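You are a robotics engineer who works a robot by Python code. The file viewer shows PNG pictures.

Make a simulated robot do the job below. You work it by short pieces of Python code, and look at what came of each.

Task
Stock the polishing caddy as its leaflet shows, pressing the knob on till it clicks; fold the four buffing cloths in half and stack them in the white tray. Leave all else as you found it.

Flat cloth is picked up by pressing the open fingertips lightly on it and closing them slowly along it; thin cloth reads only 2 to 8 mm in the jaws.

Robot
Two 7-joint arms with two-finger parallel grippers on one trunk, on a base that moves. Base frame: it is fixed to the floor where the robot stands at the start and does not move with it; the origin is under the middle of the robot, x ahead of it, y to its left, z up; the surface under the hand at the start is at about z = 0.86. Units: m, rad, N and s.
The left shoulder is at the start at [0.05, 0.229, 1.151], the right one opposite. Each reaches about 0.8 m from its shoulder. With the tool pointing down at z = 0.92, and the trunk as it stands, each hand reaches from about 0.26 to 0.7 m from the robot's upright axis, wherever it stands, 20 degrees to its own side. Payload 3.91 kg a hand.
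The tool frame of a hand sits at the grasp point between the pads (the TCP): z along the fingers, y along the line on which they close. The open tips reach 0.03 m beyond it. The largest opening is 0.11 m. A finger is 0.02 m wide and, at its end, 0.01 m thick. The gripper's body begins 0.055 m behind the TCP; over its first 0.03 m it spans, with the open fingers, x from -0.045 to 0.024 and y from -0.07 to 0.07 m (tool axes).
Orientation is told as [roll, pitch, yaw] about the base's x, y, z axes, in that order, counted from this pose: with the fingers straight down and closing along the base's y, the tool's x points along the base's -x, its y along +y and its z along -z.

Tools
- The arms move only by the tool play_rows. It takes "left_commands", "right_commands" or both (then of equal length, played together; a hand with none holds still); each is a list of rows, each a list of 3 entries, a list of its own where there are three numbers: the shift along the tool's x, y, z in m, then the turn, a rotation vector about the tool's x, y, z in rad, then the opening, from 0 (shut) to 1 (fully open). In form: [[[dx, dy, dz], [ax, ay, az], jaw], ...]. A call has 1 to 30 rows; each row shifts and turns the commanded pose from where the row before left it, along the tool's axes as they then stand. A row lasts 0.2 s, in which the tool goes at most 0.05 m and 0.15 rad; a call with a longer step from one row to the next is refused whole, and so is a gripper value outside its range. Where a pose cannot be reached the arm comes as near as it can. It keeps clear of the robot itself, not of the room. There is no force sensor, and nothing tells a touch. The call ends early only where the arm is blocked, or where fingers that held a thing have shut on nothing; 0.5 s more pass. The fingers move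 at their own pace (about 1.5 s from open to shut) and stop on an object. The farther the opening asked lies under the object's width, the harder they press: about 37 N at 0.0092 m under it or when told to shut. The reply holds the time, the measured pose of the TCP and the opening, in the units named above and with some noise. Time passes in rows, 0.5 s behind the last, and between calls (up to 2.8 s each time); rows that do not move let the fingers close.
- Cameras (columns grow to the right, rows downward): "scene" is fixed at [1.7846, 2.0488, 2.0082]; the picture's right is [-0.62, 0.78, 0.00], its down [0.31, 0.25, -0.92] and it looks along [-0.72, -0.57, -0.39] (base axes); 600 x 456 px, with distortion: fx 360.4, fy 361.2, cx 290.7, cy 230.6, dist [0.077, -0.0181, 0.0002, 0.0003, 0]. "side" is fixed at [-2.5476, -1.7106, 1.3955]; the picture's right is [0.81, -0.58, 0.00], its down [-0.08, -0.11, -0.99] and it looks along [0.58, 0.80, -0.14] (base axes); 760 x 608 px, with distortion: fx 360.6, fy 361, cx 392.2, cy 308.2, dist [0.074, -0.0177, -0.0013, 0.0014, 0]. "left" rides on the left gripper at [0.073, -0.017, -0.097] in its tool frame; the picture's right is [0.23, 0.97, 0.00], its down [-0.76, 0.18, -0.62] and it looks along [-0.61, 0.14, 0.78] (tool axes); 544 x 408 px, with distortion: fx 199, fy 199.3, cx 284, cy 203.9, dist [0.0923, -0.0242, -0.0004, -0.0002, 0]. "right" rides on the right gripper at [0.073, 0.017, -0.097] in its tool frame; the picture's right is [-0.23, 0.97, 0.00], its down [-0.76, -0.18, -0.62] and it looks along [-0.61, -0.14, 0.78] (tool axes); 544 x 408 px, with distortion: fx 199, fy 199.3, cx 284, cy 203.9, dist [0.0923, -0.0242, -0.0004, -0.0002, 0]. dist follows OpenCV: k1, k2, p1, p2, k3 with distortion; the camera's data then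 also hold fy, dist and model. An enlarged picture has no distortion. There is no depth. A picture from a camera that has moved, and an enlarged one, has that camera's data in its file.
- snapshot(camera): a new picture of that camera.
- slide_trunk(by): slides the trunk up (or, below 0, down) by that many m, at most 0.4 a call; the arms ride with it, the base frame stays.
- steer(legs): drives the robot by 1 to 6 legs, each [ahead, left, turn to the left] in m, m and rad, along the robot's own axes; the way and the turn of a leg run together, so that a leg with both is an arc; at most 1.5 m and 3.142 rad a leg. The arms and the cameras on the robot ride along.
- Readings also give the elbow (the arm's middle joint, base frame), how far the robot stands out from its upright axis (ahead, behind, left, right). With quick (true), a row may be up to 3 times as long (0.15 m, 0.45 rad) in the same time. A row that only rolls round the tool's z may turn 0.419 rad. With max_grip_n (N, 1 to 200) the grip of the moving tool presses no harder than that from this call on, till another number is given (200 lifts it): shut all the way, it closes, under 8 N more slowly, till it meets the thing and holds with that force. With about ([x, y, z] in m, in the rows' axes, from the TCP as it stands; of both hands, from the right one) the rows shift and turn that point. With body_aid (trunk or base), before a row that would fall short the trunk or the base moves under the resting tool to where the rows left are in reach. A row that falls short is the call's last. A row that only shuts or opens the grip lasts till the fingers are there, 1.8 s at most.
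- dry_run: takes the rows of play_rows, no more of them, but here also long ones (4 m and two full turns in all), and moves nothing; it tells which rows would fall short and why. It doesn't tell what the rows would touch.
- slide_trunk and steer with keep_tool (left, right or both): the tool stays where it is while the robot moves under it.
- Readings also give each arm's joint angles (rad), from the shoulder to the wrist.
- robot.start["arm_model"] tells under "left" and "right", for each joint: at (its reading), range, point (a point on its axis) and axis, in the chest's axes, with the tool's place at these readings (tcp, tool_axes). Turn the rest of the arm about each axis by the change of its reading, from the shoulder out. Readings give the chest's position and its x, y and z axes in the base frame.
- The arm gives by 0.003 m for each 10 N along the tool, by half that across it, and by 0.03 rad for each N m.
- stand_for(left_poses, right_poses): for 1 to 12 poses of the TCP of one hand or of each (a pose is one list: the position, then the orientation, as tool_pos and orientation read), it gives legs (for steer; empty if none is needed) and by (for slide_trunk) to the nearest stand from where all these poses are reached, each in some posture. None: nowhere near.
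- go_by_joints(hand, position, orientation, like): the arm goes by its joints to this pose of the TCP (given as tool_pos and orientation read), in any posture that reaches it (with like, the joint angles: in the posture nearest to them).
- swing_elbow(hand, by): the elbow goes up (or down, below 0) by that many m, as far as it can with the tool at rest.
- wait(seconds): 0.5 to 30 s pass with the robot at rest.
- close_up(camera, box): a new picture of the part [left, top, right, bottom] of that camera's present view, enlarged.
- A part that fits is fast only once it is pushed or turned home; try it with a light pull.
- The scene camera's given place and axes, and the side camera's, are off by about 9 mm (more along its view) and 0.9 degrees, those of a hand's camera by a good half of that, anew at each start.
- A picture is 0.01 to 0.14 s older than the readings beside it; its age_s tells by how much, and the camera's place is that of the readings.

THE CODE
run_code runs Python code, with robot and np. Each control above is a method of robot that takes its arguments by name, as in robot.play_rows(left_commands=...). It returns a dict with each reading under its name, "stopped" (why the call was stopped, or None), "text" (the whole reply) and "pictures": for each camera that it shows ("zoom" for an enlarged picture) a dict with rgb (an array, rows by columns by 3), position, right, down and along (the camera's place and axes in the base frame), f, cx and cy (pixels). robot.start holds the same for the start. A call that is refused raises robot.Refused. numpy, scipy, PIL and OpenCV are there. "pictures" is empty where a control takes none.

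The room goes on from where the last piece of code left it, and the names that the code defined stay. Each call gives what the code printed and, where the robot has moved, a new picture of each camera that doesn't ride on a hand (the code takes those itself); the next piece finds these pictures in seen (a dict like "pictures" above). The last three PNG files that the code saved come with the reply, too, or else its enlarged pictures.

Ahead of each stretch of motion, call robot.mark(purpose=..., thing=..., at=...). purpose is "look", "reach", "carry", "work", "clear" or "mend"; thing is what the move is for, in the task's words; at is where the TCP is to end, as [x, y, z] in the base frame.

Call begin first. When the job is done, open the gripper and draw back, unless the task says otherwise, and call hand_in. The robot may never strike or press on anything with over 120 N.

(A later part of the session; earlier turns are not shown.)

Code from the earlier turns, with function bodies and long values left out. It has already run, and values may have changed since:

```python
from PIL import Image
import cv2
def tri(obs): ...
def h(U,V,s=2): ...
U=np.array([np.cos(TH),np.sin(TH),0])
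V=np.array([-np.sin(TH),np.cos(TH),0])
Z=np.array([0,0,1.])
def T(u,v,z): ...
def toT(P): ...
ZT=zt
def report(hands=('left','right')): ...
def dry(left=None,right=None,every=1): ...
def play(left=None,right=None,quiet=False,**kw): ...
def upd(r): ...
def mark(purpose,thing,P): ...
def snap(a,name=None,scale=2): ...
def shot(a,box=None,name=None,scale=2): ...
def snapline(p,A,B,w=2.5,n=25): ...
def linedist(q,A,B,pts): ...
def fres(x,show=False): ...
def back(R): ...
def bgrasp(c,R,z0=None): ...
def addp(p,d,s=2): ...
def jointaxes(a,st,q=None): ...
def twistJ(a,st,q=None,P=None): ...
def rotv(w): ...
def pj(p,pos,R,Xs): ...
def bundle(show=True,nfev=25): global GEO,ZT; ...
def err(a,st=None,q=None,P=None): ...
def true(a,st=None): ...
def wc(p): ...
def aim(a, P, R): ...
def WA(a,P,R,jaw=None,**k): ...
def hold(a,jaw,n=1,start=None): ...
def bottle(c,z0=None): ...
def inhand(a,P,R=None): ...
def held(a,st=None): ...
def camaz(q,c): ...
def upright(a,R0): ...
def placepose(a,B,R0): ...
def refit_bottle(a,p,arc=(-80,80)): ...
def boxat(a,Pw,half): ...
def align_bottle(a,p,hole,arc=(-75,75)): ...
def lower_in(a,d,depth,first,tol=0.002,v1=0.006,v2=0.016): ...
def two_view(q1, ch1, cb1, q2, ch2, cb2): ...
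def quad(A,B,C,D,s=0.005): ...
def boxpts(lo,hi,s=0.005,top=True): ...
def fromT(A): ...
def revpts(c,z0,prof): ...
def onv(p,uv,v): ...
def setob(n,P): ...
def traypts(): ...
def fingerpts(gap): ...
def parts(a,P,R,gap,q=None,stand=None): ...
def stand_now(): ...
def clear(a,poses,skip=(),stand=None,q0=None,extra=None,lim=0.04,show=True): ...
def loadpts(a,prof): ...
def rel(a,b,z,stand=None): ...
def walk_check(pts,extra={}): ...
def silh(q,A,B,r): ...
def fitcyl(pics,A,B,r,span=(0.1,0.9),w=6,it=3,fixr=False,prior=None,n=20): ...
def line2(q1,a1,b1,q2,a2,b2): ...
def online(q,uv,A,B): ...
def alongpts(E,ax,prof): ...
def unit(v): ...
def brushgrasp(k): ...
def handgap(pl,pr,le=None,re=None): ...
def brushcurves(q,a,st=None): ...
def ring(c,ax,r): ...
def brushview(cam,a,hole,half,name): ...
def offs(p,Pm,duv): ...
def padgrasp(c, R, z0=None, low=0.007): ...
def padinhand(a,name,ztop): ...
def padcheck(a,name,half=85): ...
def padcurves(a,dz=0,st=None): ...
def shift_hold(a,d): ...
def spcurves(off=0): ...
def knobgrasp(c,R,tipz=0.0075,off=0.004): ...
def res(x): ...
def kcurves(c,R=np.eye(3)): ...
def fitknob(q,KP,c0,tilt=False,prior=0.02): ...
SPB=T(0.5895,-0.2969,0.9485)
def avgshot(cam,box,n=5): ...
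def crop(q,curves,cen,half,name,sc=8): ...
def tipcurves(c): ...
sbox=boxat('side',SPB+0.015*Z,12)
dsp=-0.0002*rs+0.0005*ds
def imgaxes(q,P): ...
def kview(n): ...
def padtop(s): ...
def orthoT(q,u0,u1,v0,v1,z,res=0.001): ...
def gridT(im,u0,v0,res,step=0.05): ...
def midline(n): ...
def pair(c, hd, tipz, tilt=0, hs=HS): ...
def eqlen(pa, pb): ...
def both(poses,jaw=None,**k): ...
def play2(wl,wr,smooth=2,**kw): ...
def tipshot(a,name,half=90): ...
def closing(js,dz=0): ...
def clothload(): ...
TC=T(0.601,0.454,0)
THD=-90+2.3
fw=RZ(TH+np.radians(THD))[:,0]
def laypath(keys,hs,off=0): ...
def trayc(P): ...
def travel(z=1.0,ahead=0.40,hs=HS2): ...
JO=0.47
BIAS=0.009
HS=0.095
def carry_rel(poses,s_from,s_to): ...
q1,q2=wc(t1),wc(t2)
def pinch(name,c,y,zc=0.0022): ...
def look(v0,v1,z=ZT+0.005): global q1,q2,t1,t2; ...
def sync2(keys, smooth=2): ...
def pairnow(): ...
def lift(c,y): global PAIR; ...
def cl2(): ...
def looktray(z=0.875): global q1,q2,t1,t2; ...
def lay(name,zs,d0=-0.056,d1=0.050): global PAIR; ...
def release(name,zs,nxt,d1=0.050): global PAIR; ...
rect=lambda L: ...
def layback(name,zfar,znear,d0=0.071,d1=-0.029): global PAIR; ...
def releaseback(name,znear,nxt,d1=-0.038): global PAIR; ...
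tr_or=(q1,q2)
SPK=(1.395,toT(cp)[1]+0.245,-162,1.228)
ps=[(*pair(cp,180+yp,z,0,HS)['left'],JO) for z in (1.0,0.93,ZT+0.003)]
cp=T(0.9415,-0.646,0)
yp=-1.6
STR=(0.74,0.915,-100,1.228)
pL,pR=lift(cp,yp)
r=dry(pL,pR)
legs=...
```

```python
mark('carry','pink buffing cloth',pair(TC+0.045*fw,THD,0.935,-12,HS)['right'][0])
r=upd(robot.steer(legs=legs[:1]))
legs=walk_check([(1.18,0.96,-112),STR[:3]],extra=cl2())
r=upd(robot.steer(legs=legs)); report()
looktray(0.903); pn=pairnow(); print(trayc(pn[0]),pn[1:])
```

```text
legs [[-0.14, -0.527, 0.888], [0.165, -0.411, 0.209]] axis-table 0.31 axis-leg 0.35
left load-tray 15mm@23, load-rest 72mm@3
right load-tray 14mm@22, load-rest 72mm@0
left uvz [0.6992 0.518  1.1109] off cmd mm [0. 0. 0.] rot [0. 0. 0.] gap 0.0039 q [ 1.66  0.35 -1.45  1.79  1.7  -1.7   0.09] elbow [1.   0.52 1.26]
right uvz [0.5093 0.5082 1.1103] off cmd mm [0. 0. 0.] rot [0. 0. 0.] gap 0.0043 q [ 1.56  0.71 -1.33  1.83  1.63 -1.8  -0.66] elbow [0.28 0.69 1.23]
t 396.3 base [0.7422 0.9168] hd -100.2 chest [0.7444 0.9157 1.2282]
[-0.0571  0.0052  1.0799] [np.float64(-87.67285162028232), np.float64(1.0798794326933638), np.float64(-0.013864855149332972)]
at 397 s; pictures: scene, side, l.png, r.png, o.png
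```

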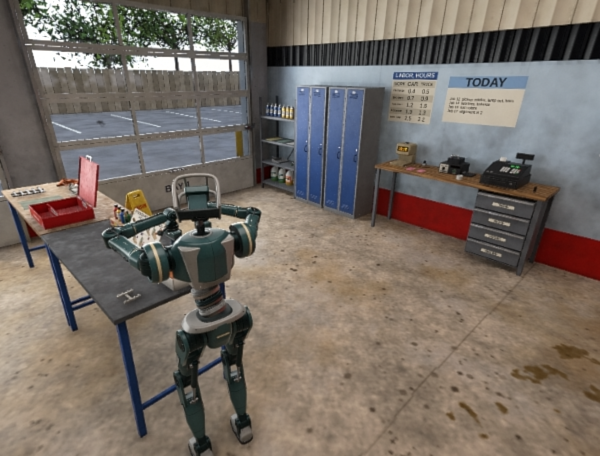

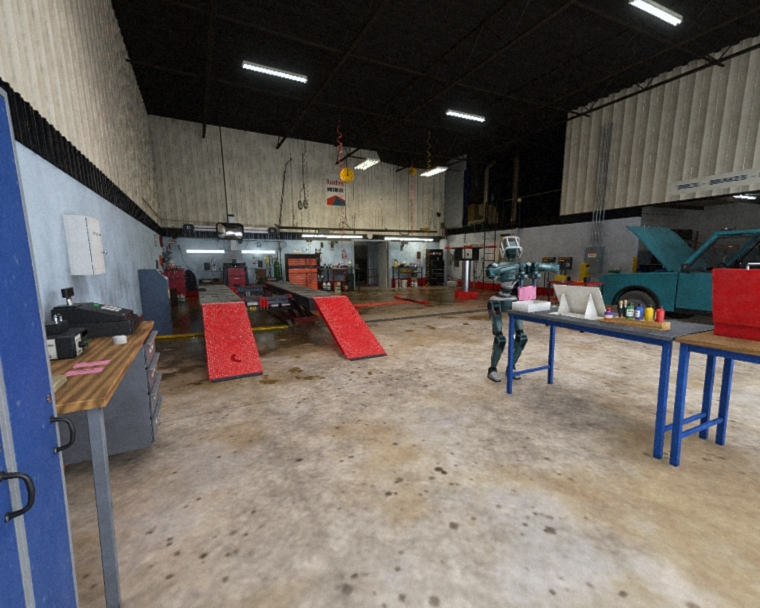

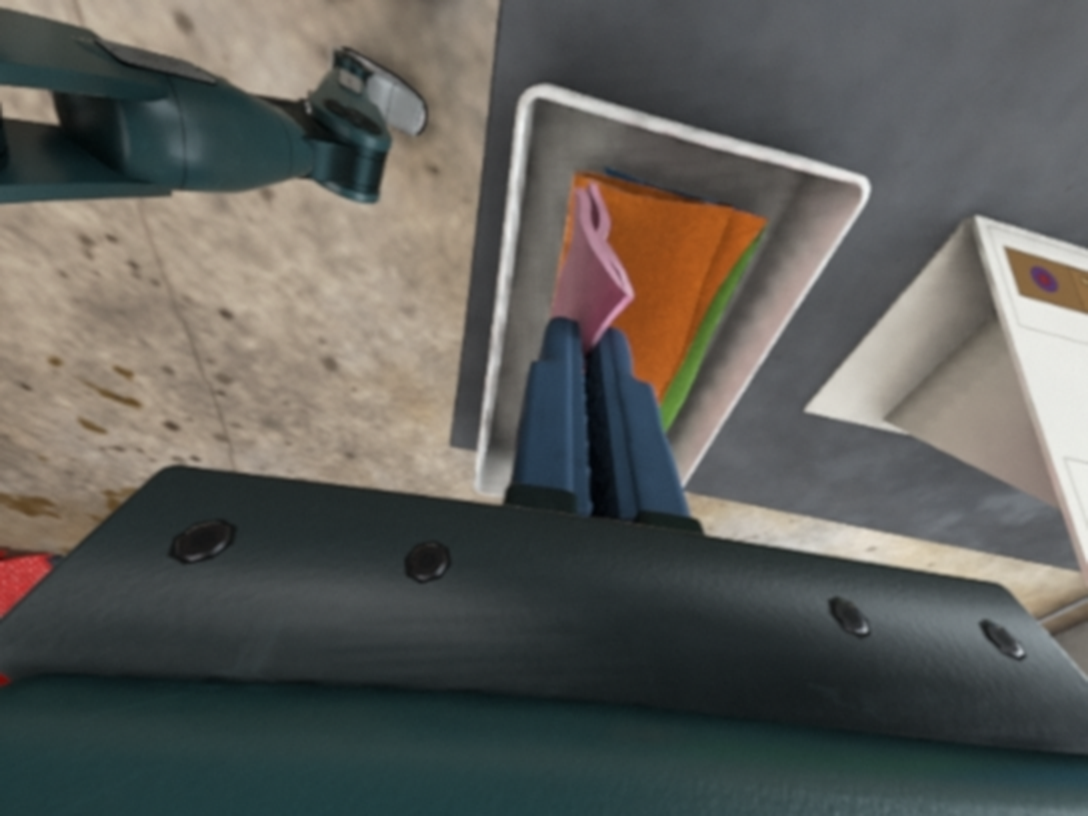

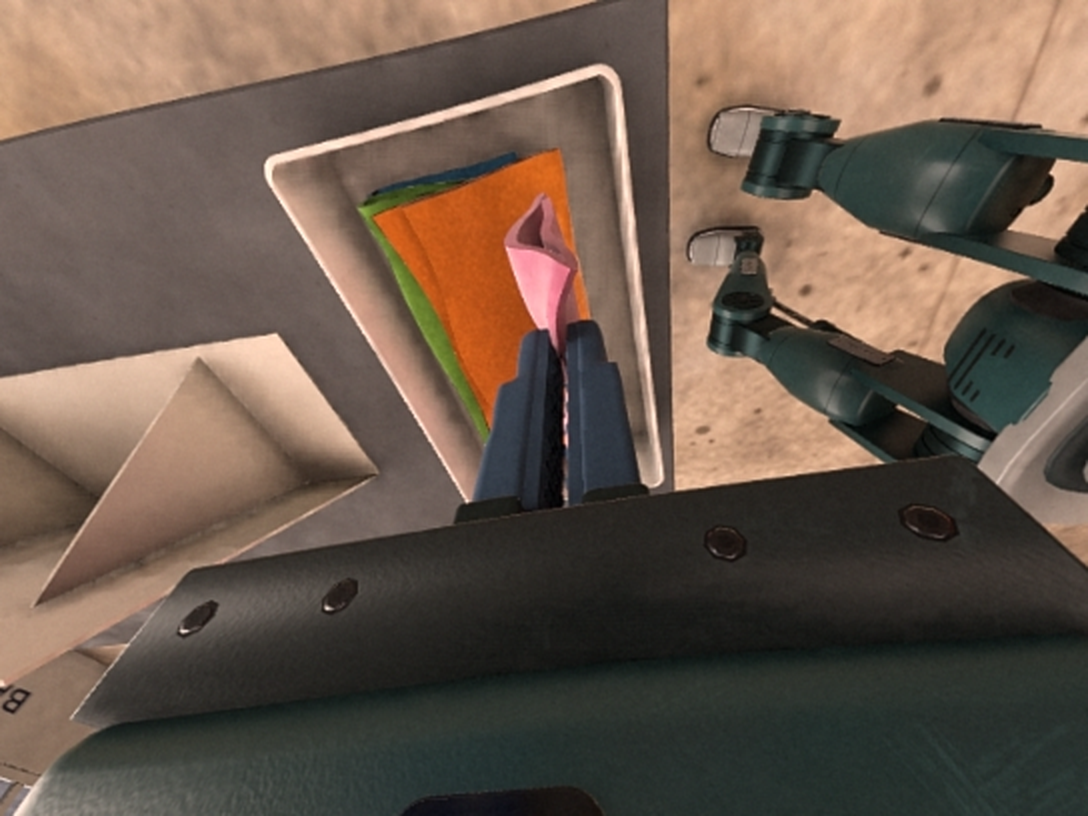

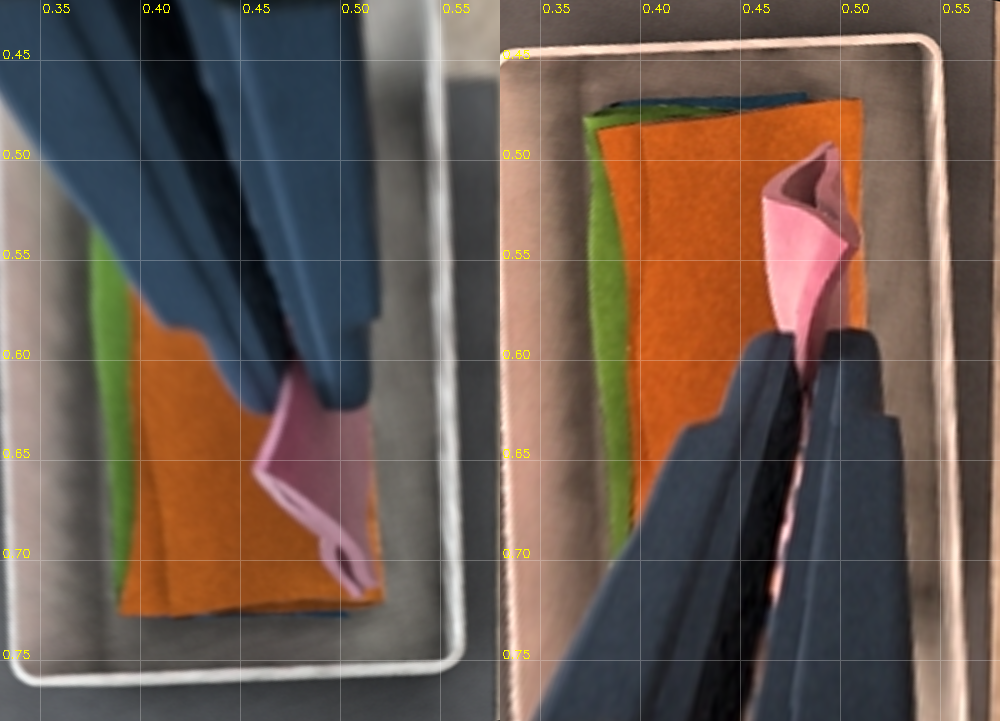

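```python
for n,o in (('orange fold +u',[(tr_or[1],h(680,284)),(q1,h(574,173))]),('orange low corner +u',[(tr_or[1],h(544,424)),(q1,h(768,218))]),('orange top corner +u',[(tr_or[1],h(563,402)),(q1,h(732,207))]),
            ('orange low corner -u',[(tr_or[1],h(107,138)),(q2,h(372,217))]),('orange top corner -u',[(tr_or[1],h(122,95)),(q2,h(403,207))]),('green fold -u',[(tr_or[1],h(92,138)),(q2,h(358,209))])):
    P_,e=tri(o); print(n,trayc(P_),np.round(e,4))
```

```text
orange fold +u [-0.0626  0.1214  0.8984] [0.0002 0.0002]
orange low corner +u [0.0655 0.1255 0.9099] [0.0007 0.0007]
orange top corner +u [0.0437 0.1256 0.9037] [0.0007 0.0007]
orange low corner -u [ 0.0695 -0.1192  0.9057] [0.0002 0.0002]
orange top corner -u [ 0.049  -0.1198  0.9014] [0.0005 0.0005]
green fold -u [ 0.0762 -0.1252  0.9035] [0.0009 0.0009]
at 397 s; pictures: none, as the robot has not moved
```

```python
PAIR=pairnow(); d0,d1,zn,zf=-0.059,0.043,0.900,0.905
keys=[(d0,zn+0.143,0,0.018),(d0+0.006,zn+0.122,-1,0.010),(d0+0.016,zn+0.102,-3,0.010),(d1-0.036,zf+0.058,-9,0.013),(d1,zf+0.03,-15,0.012)]
pL,pR=sync2([(TC+d*fw,THD,z,t,v) for d,z,t,v in keys])
clear('left',pL+[(pL[-1][0],pL[-1][1],0.18)]); clear('right',pR+[(pR[-1][0],pR[-1][1],0.18)]); r=dry(pL,pR)
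assert 'every row is in reach' in r['text']
mark('carry','pink buffing cloth',pR[-1][0]); play(pL,pR); looktray(0.91)
```

```text
left ik err 0.0000 margin 0.35 q [ 1.48  0.21 -1.68  1.09  1.79 -1.53 -0.48] | fingers-tray 27mm@18
right ik err 0.0000 margin 0.26 q [ 1.5   0.29 -1.74  0.94  1.75 -1.61 -1.14] | fingers-tray 25mm@18
DRY 18 every row is in reach
left uvz [0.6957 0.4084 0.9668] off cmd mm [-1.1 -0.5  0.4] rot [ 0.0016  0.0037 -0.003 ] gap 0.0039 q [ 1.39  0.21 -1.52  1.09  1.66 -1.61 -0.48] elbow [0.95 0.52 1.17]
right uvz [0.5079 0.4009 0.9625] off cmd mm [-1.2 -0.2 -0.1] rot [-0.002  -0.0024  0.0001] gap 0.0042 q [ 1.37  0.29 -1.46  0.95  1.51 -1.74 -1.13] elbow [0.39 0.63 1.17]
t 401.8 base [0.742  0.9168] hd -100.2 chest [0.7437 0.9155 1.2283]
at 402 s; pictures: scene, side, l.png, r.png, o.png
```

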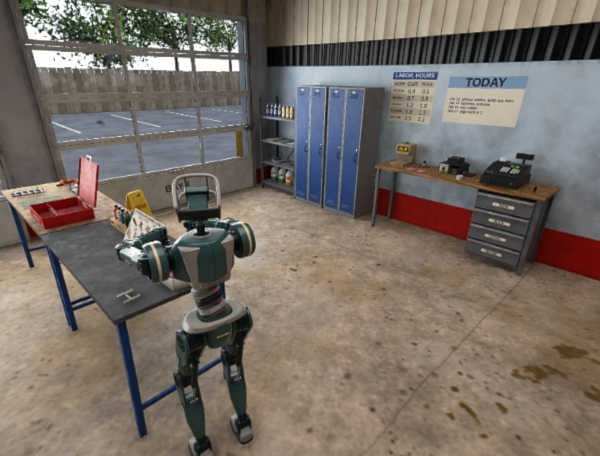

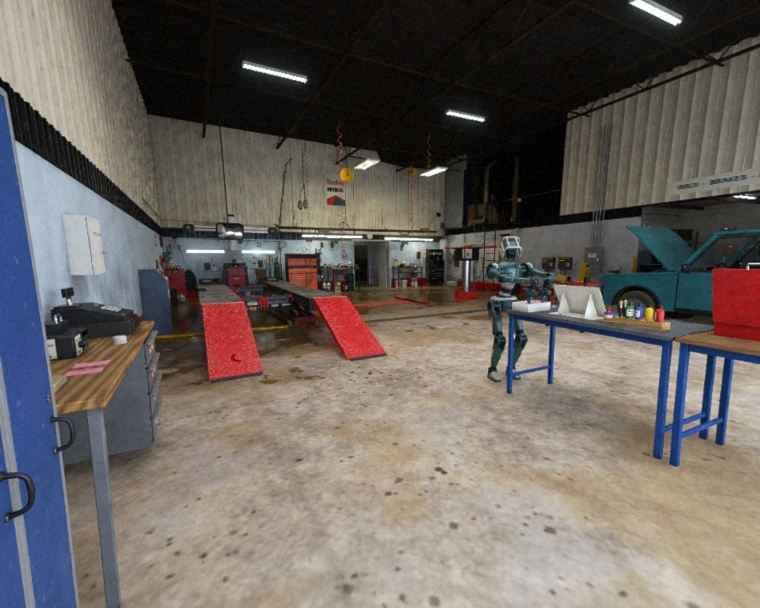

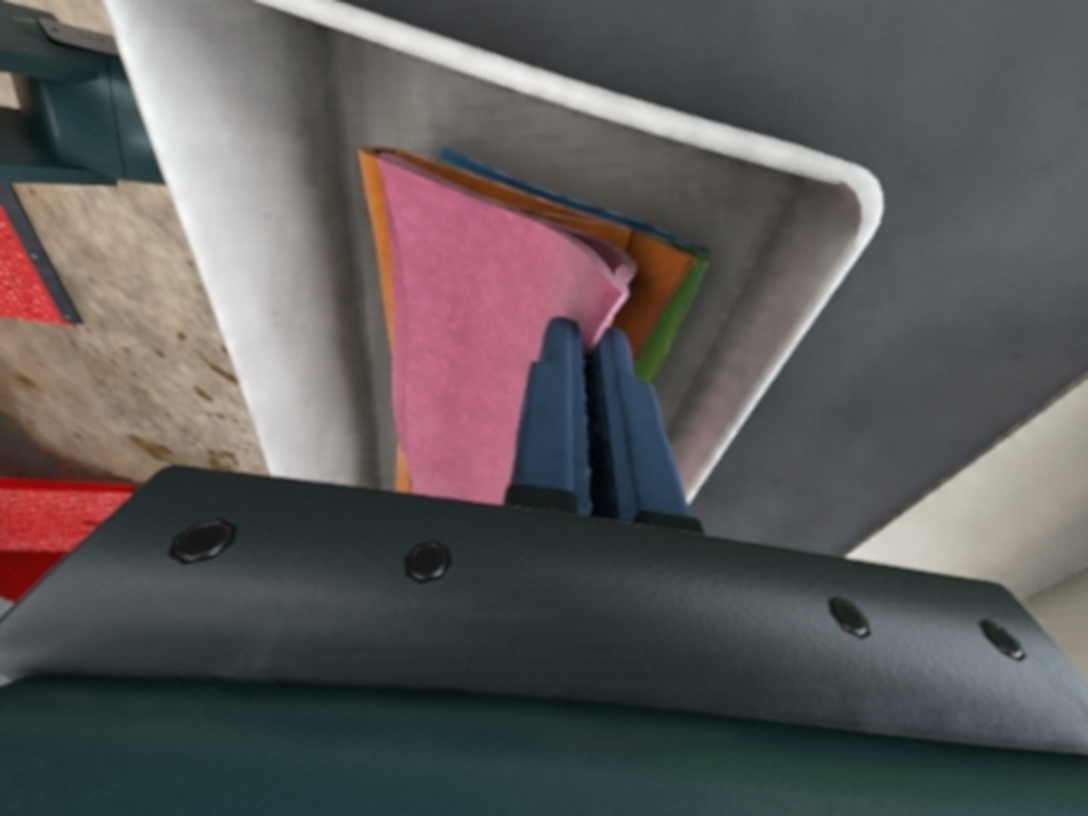

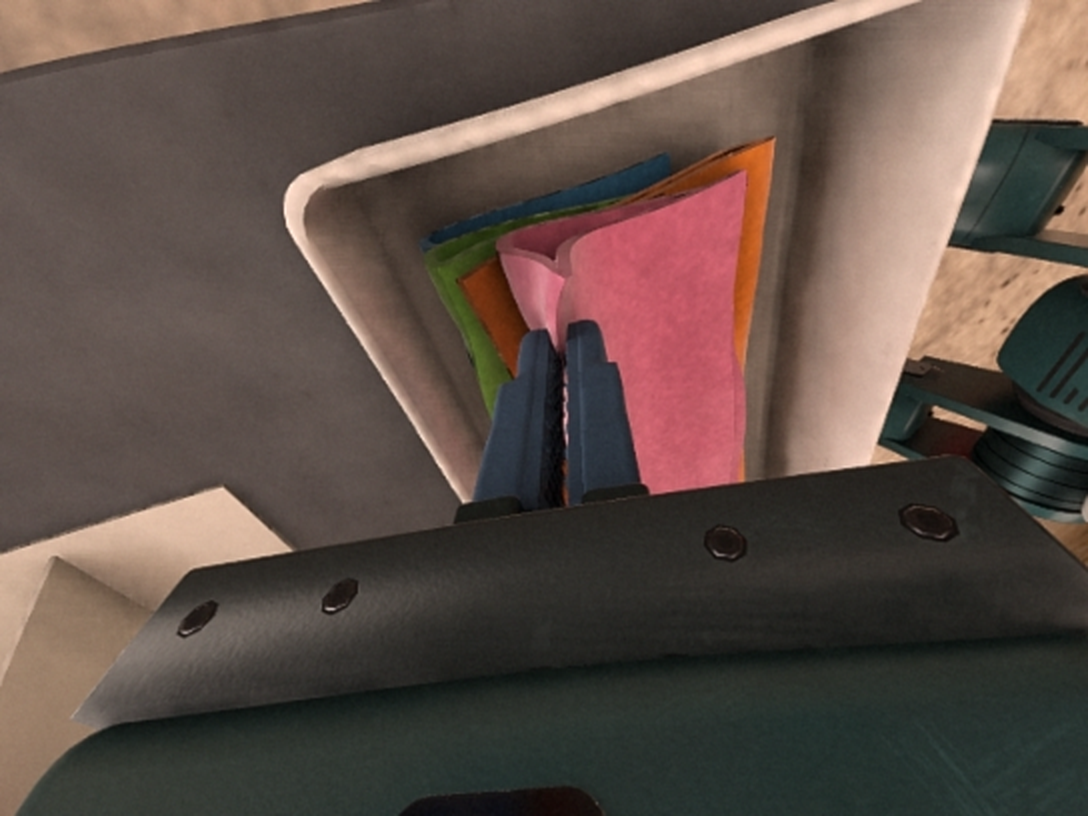

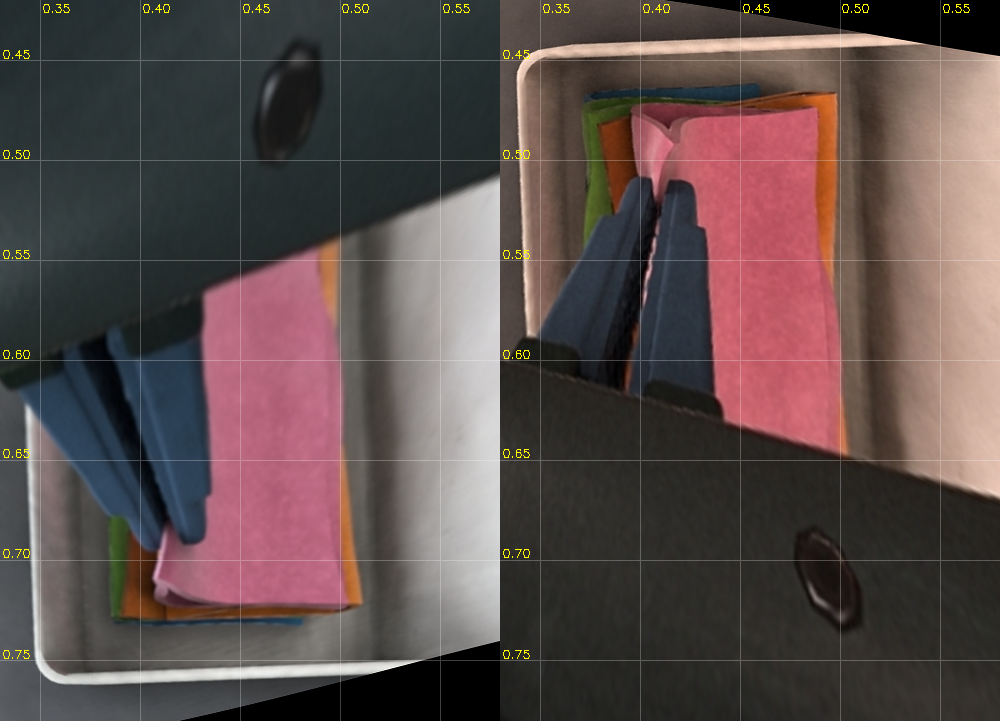

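```python
PAIR=pairnow()
aL,aR=sync2([(TC+0.047*fw,THD,zf+0.03,-18,0.008)],smooth=1)
PAIR=[TC+0.047*fw,THD,zf+0.03,-18]
pL,pR=sync2([(TC+0.053*fw,THD,zf+0.06,-16,0.012),(TC+0.035*fw,THD,1.02,-8,0.03),(TC-0.05*fw,THD,1.08,0,0.035)])
i0=next(i for i,p_ in enumerate(pR) if p_[0][2]-0.03>0.985)
pL=[(P,R,0.18 if i<i0 else 1.0) for i,(P,R,_) in enumerate(pL)]; pR=[(P,R,0.18 if i<i0 else 1.0) for i,(P,R,_) in enumerate(pR)]
pL=aL+[(*aL[-1][:2],0.18)]+pL; pR=aR+[(*aR[-1][:2],0.18)]+pR
clear('left',pL); clear('right',pR); r=dry(pL,pR); assert 'every row is in reach' in r['text']
mark('clear','pink buffing cloth',pR[-1][0]); play(pL,pR); looktray(0.915)
```

```text
left ik err 0.0000 margin 0.37 q [ 1.82  0.35 -1.63  1.76  1.82 -1.55  0.05] | fingers-tray 22mm@2
right ik err 0.0000 margin 0.25 q [ 1.82  0.72 -1.67  1.8   1.77 -1.6  -0.72] | fingers-tray 20mm@2
DRY 13 every row is in reach
left uvz [0.6937 0.5112 1.1114] off cmd mm [-0.9  0.4  0. ] rot [-0.0008 -0.0001 -0.0001] gap 0.11 q [ 1.67  0.34 -1.46  1.76  1.7  -1.7   0.08] elbow [0.99 0.52 1.26]
right uvz [0.5034 0.5009 1.1102] off cmd mm [-0.7 -0.1  0.2] rot [ 0.0013  0.0017 -0.0012] gap 0.1096 q [ 1.56  0.7  -1.33  1.79  1.62 -1.8  -0.69] elbow [0.28 0.69 1.23]
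t 405.1 base [0.742  0.9168] hd -100.2 chest [0.7438 0.9155 1.2291]
at 405 s; pictures: scene, side, l.png, r.png, o.png
```

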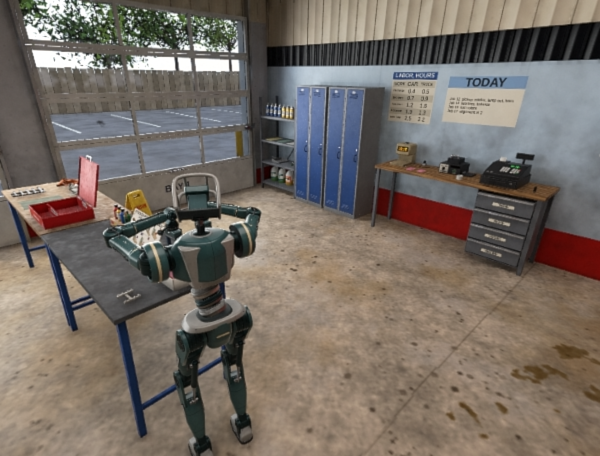

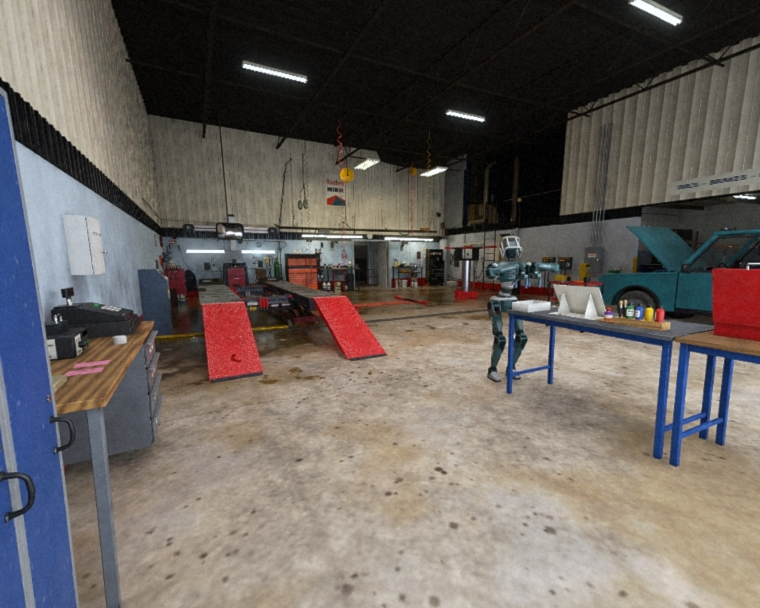

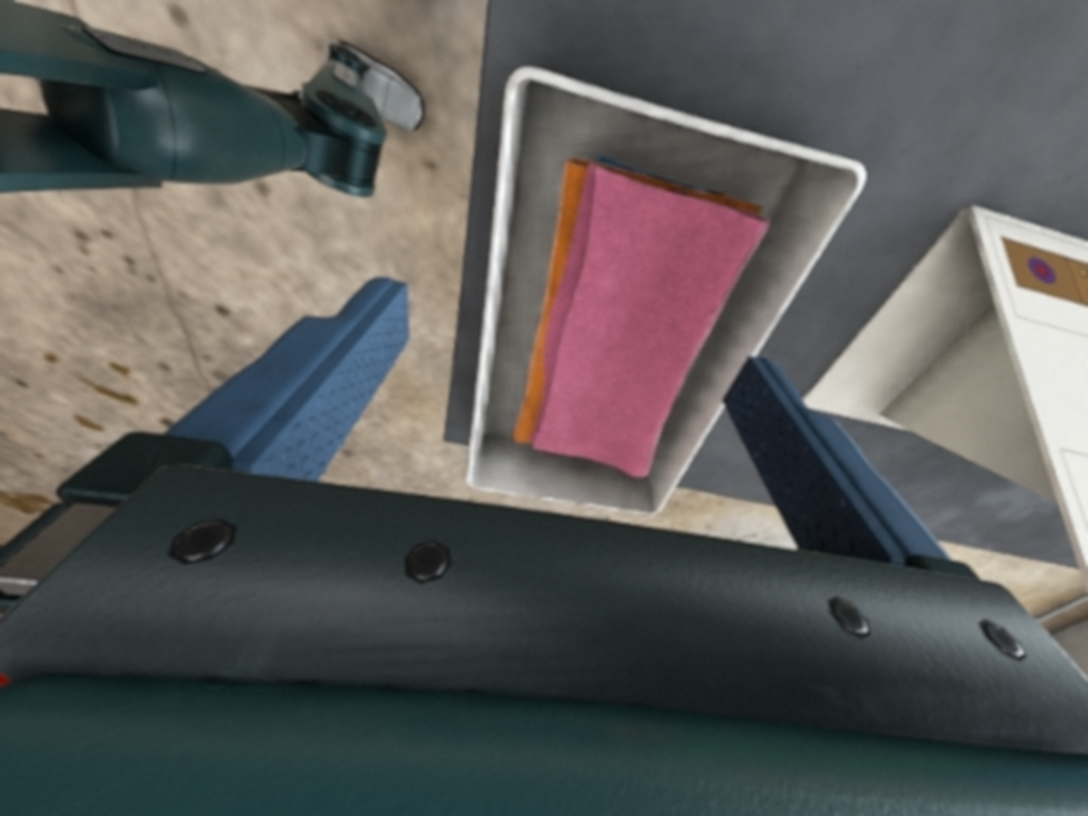

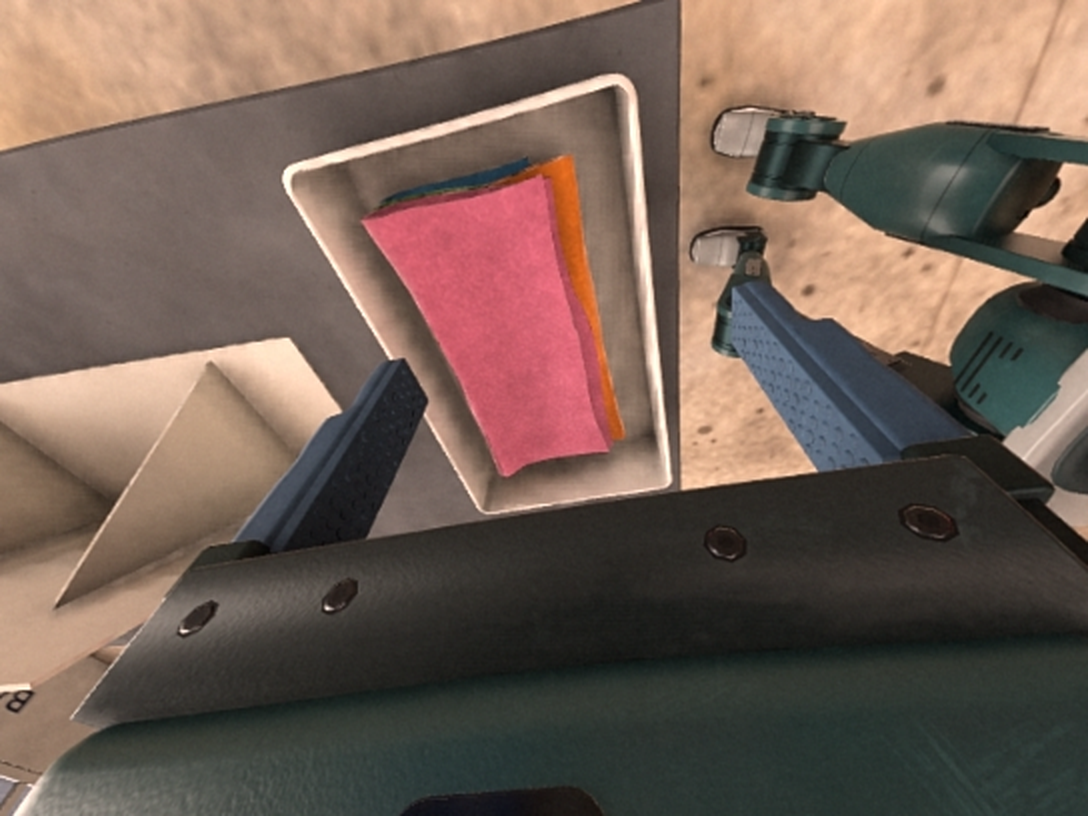

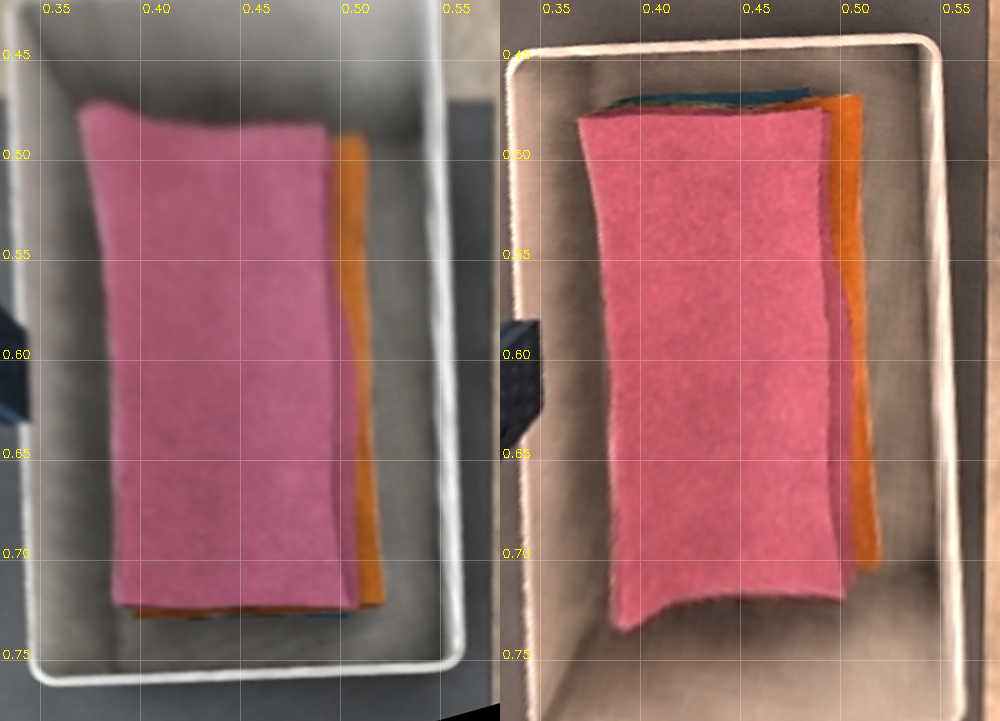

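```python
for n,o in (('pink fold +u',[(q1,h(768,222)),(q2,h(505,476))]),('pink fold -u',[(q1,h(645,477)),(q2,h(362,220))]),('pink top corner +u',[(q1,h(596,166)),(q2,h(606,453))]),('pink top corner -u',[(q1,h(534,448)),(q2,h(542,176))])):
    P_,e=tri(o); print(n,trayc(P_),np.round(e,4))
f1=shot('side',boxat('side',T(0.59,-0.45,0.95),42),'side.png',scale=1)
a0=np.asarray(robot.start['pictures']['scene']['rgb']).astype(np.uint8); a1=np.asarray(snap('scene')['rgb']).astype(np.uint8)
b0=np.asarray(robot.start['pictures']['side']['rgb']).astype(np.uint8); b1_=np.asarray(snap('side')['rgb']).astype(np.uint8)
top=np.hstack([cv2.resize(x[130:330,0:260],None,fx=3,fy=3,interpolation=cv2.INTER_CUBIC) for x in (a0,a1)])
bot=np.hstack([cv2.resize(x[240:370,500:760],None,fx=3,fy=3,interpolation=cv2.INTER_CUBIC) for x in (b0,b1_)])
Image.fromarray(np.vstack([top,bot])).save('cmp.png')
sk=avgshot('side',sbox,3); crop(wc(sk),tipcurves(SPB+dsp)[:2],SPB+0.008*Z,70,'s3.png',sc=6)
```

```text
pink fold +u [0.065  0.12   0.9258] [0.0008 0.0008]
pink fold -u [ 0.0767 -0.1262  0.9199] [0.0002 0.0002]
pink top corner +u [-0.0427  0.124   0.9126] [0.0024 0.0024]
pink top corner -u [-0.0408 -0.1237  0.9075] [0.0002 0.0002]
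at 405 s; pictures: side.png, cmp.png, s3.png
```

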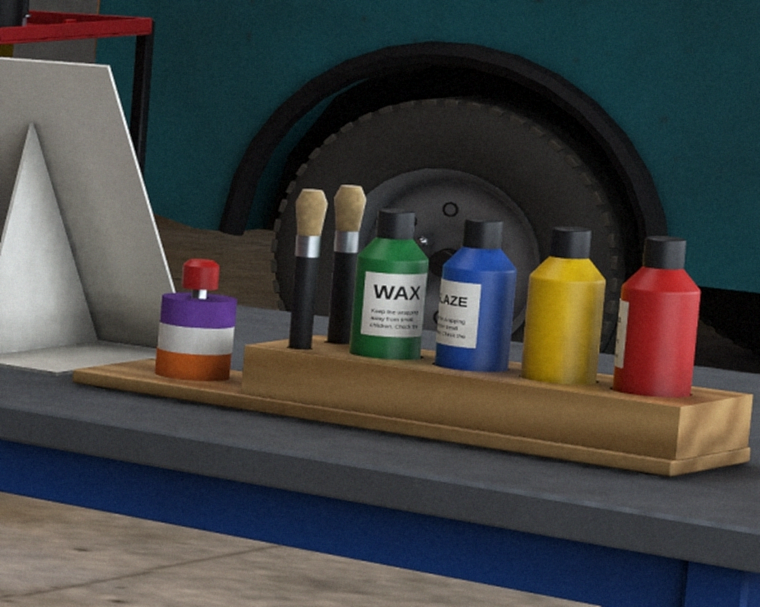

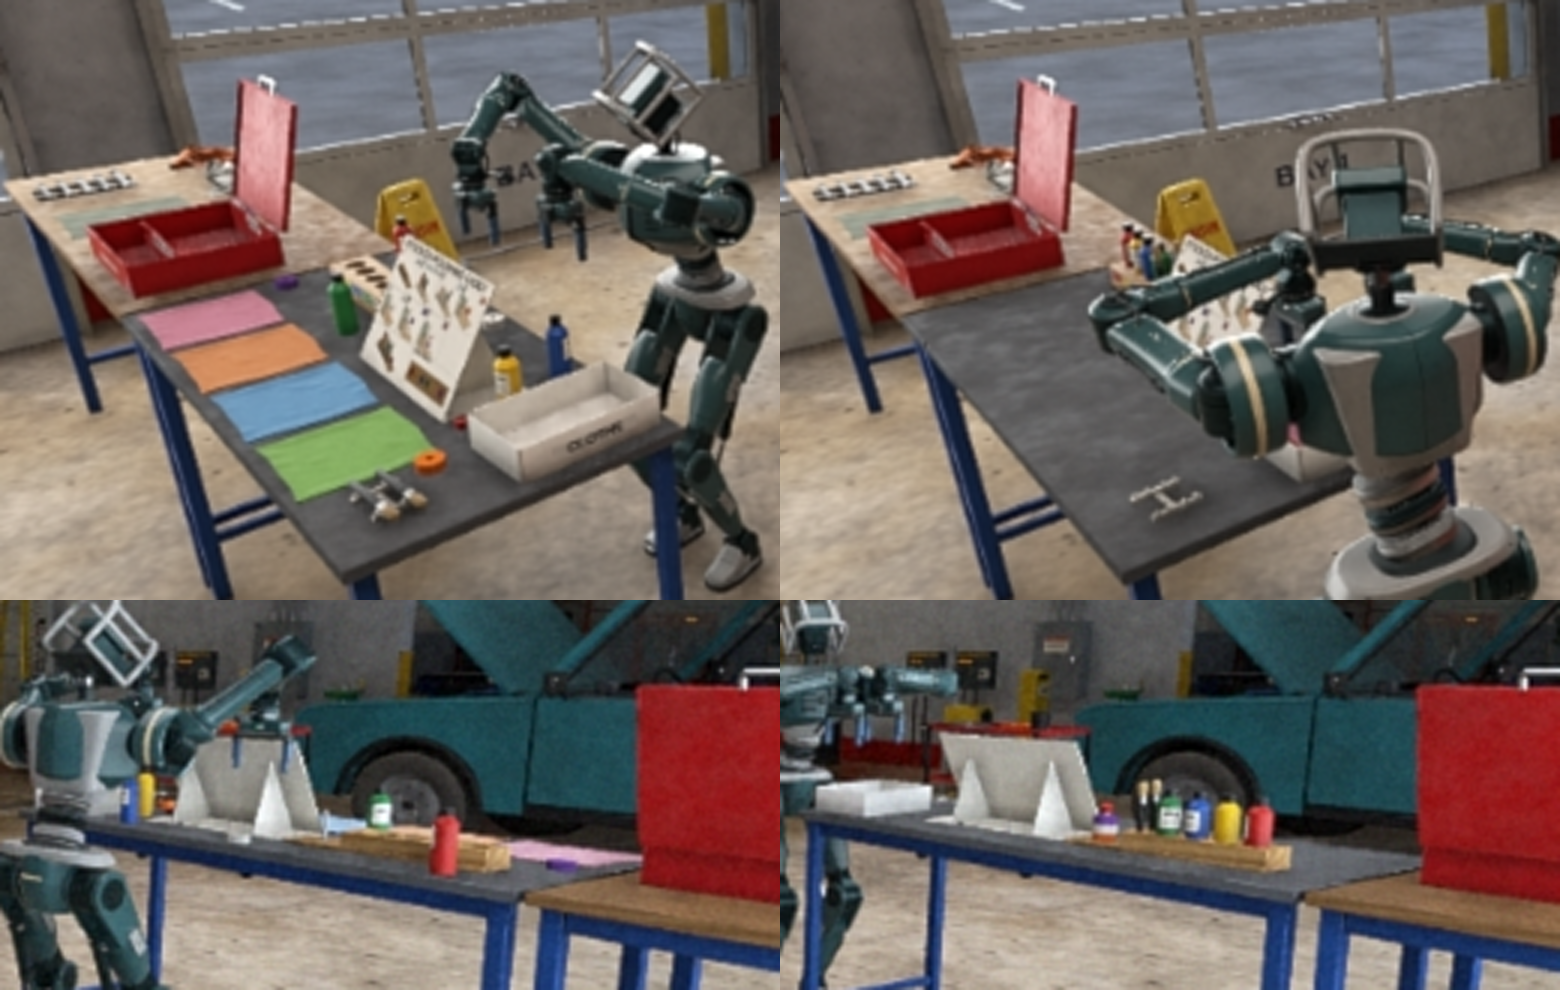

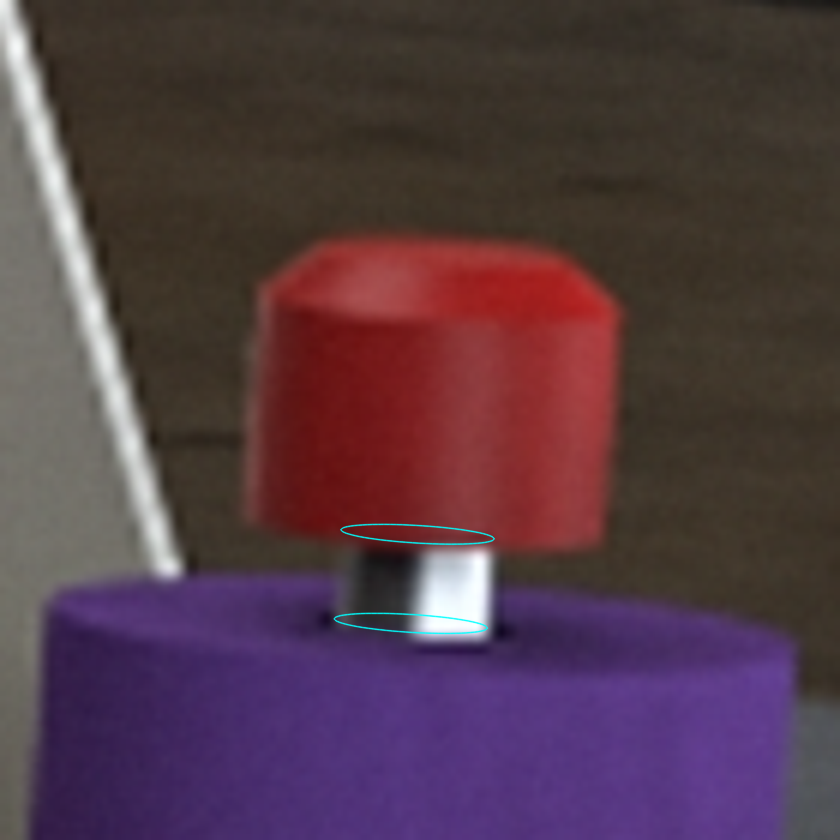

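Request:
hand_in()

```text
Handed in.
```

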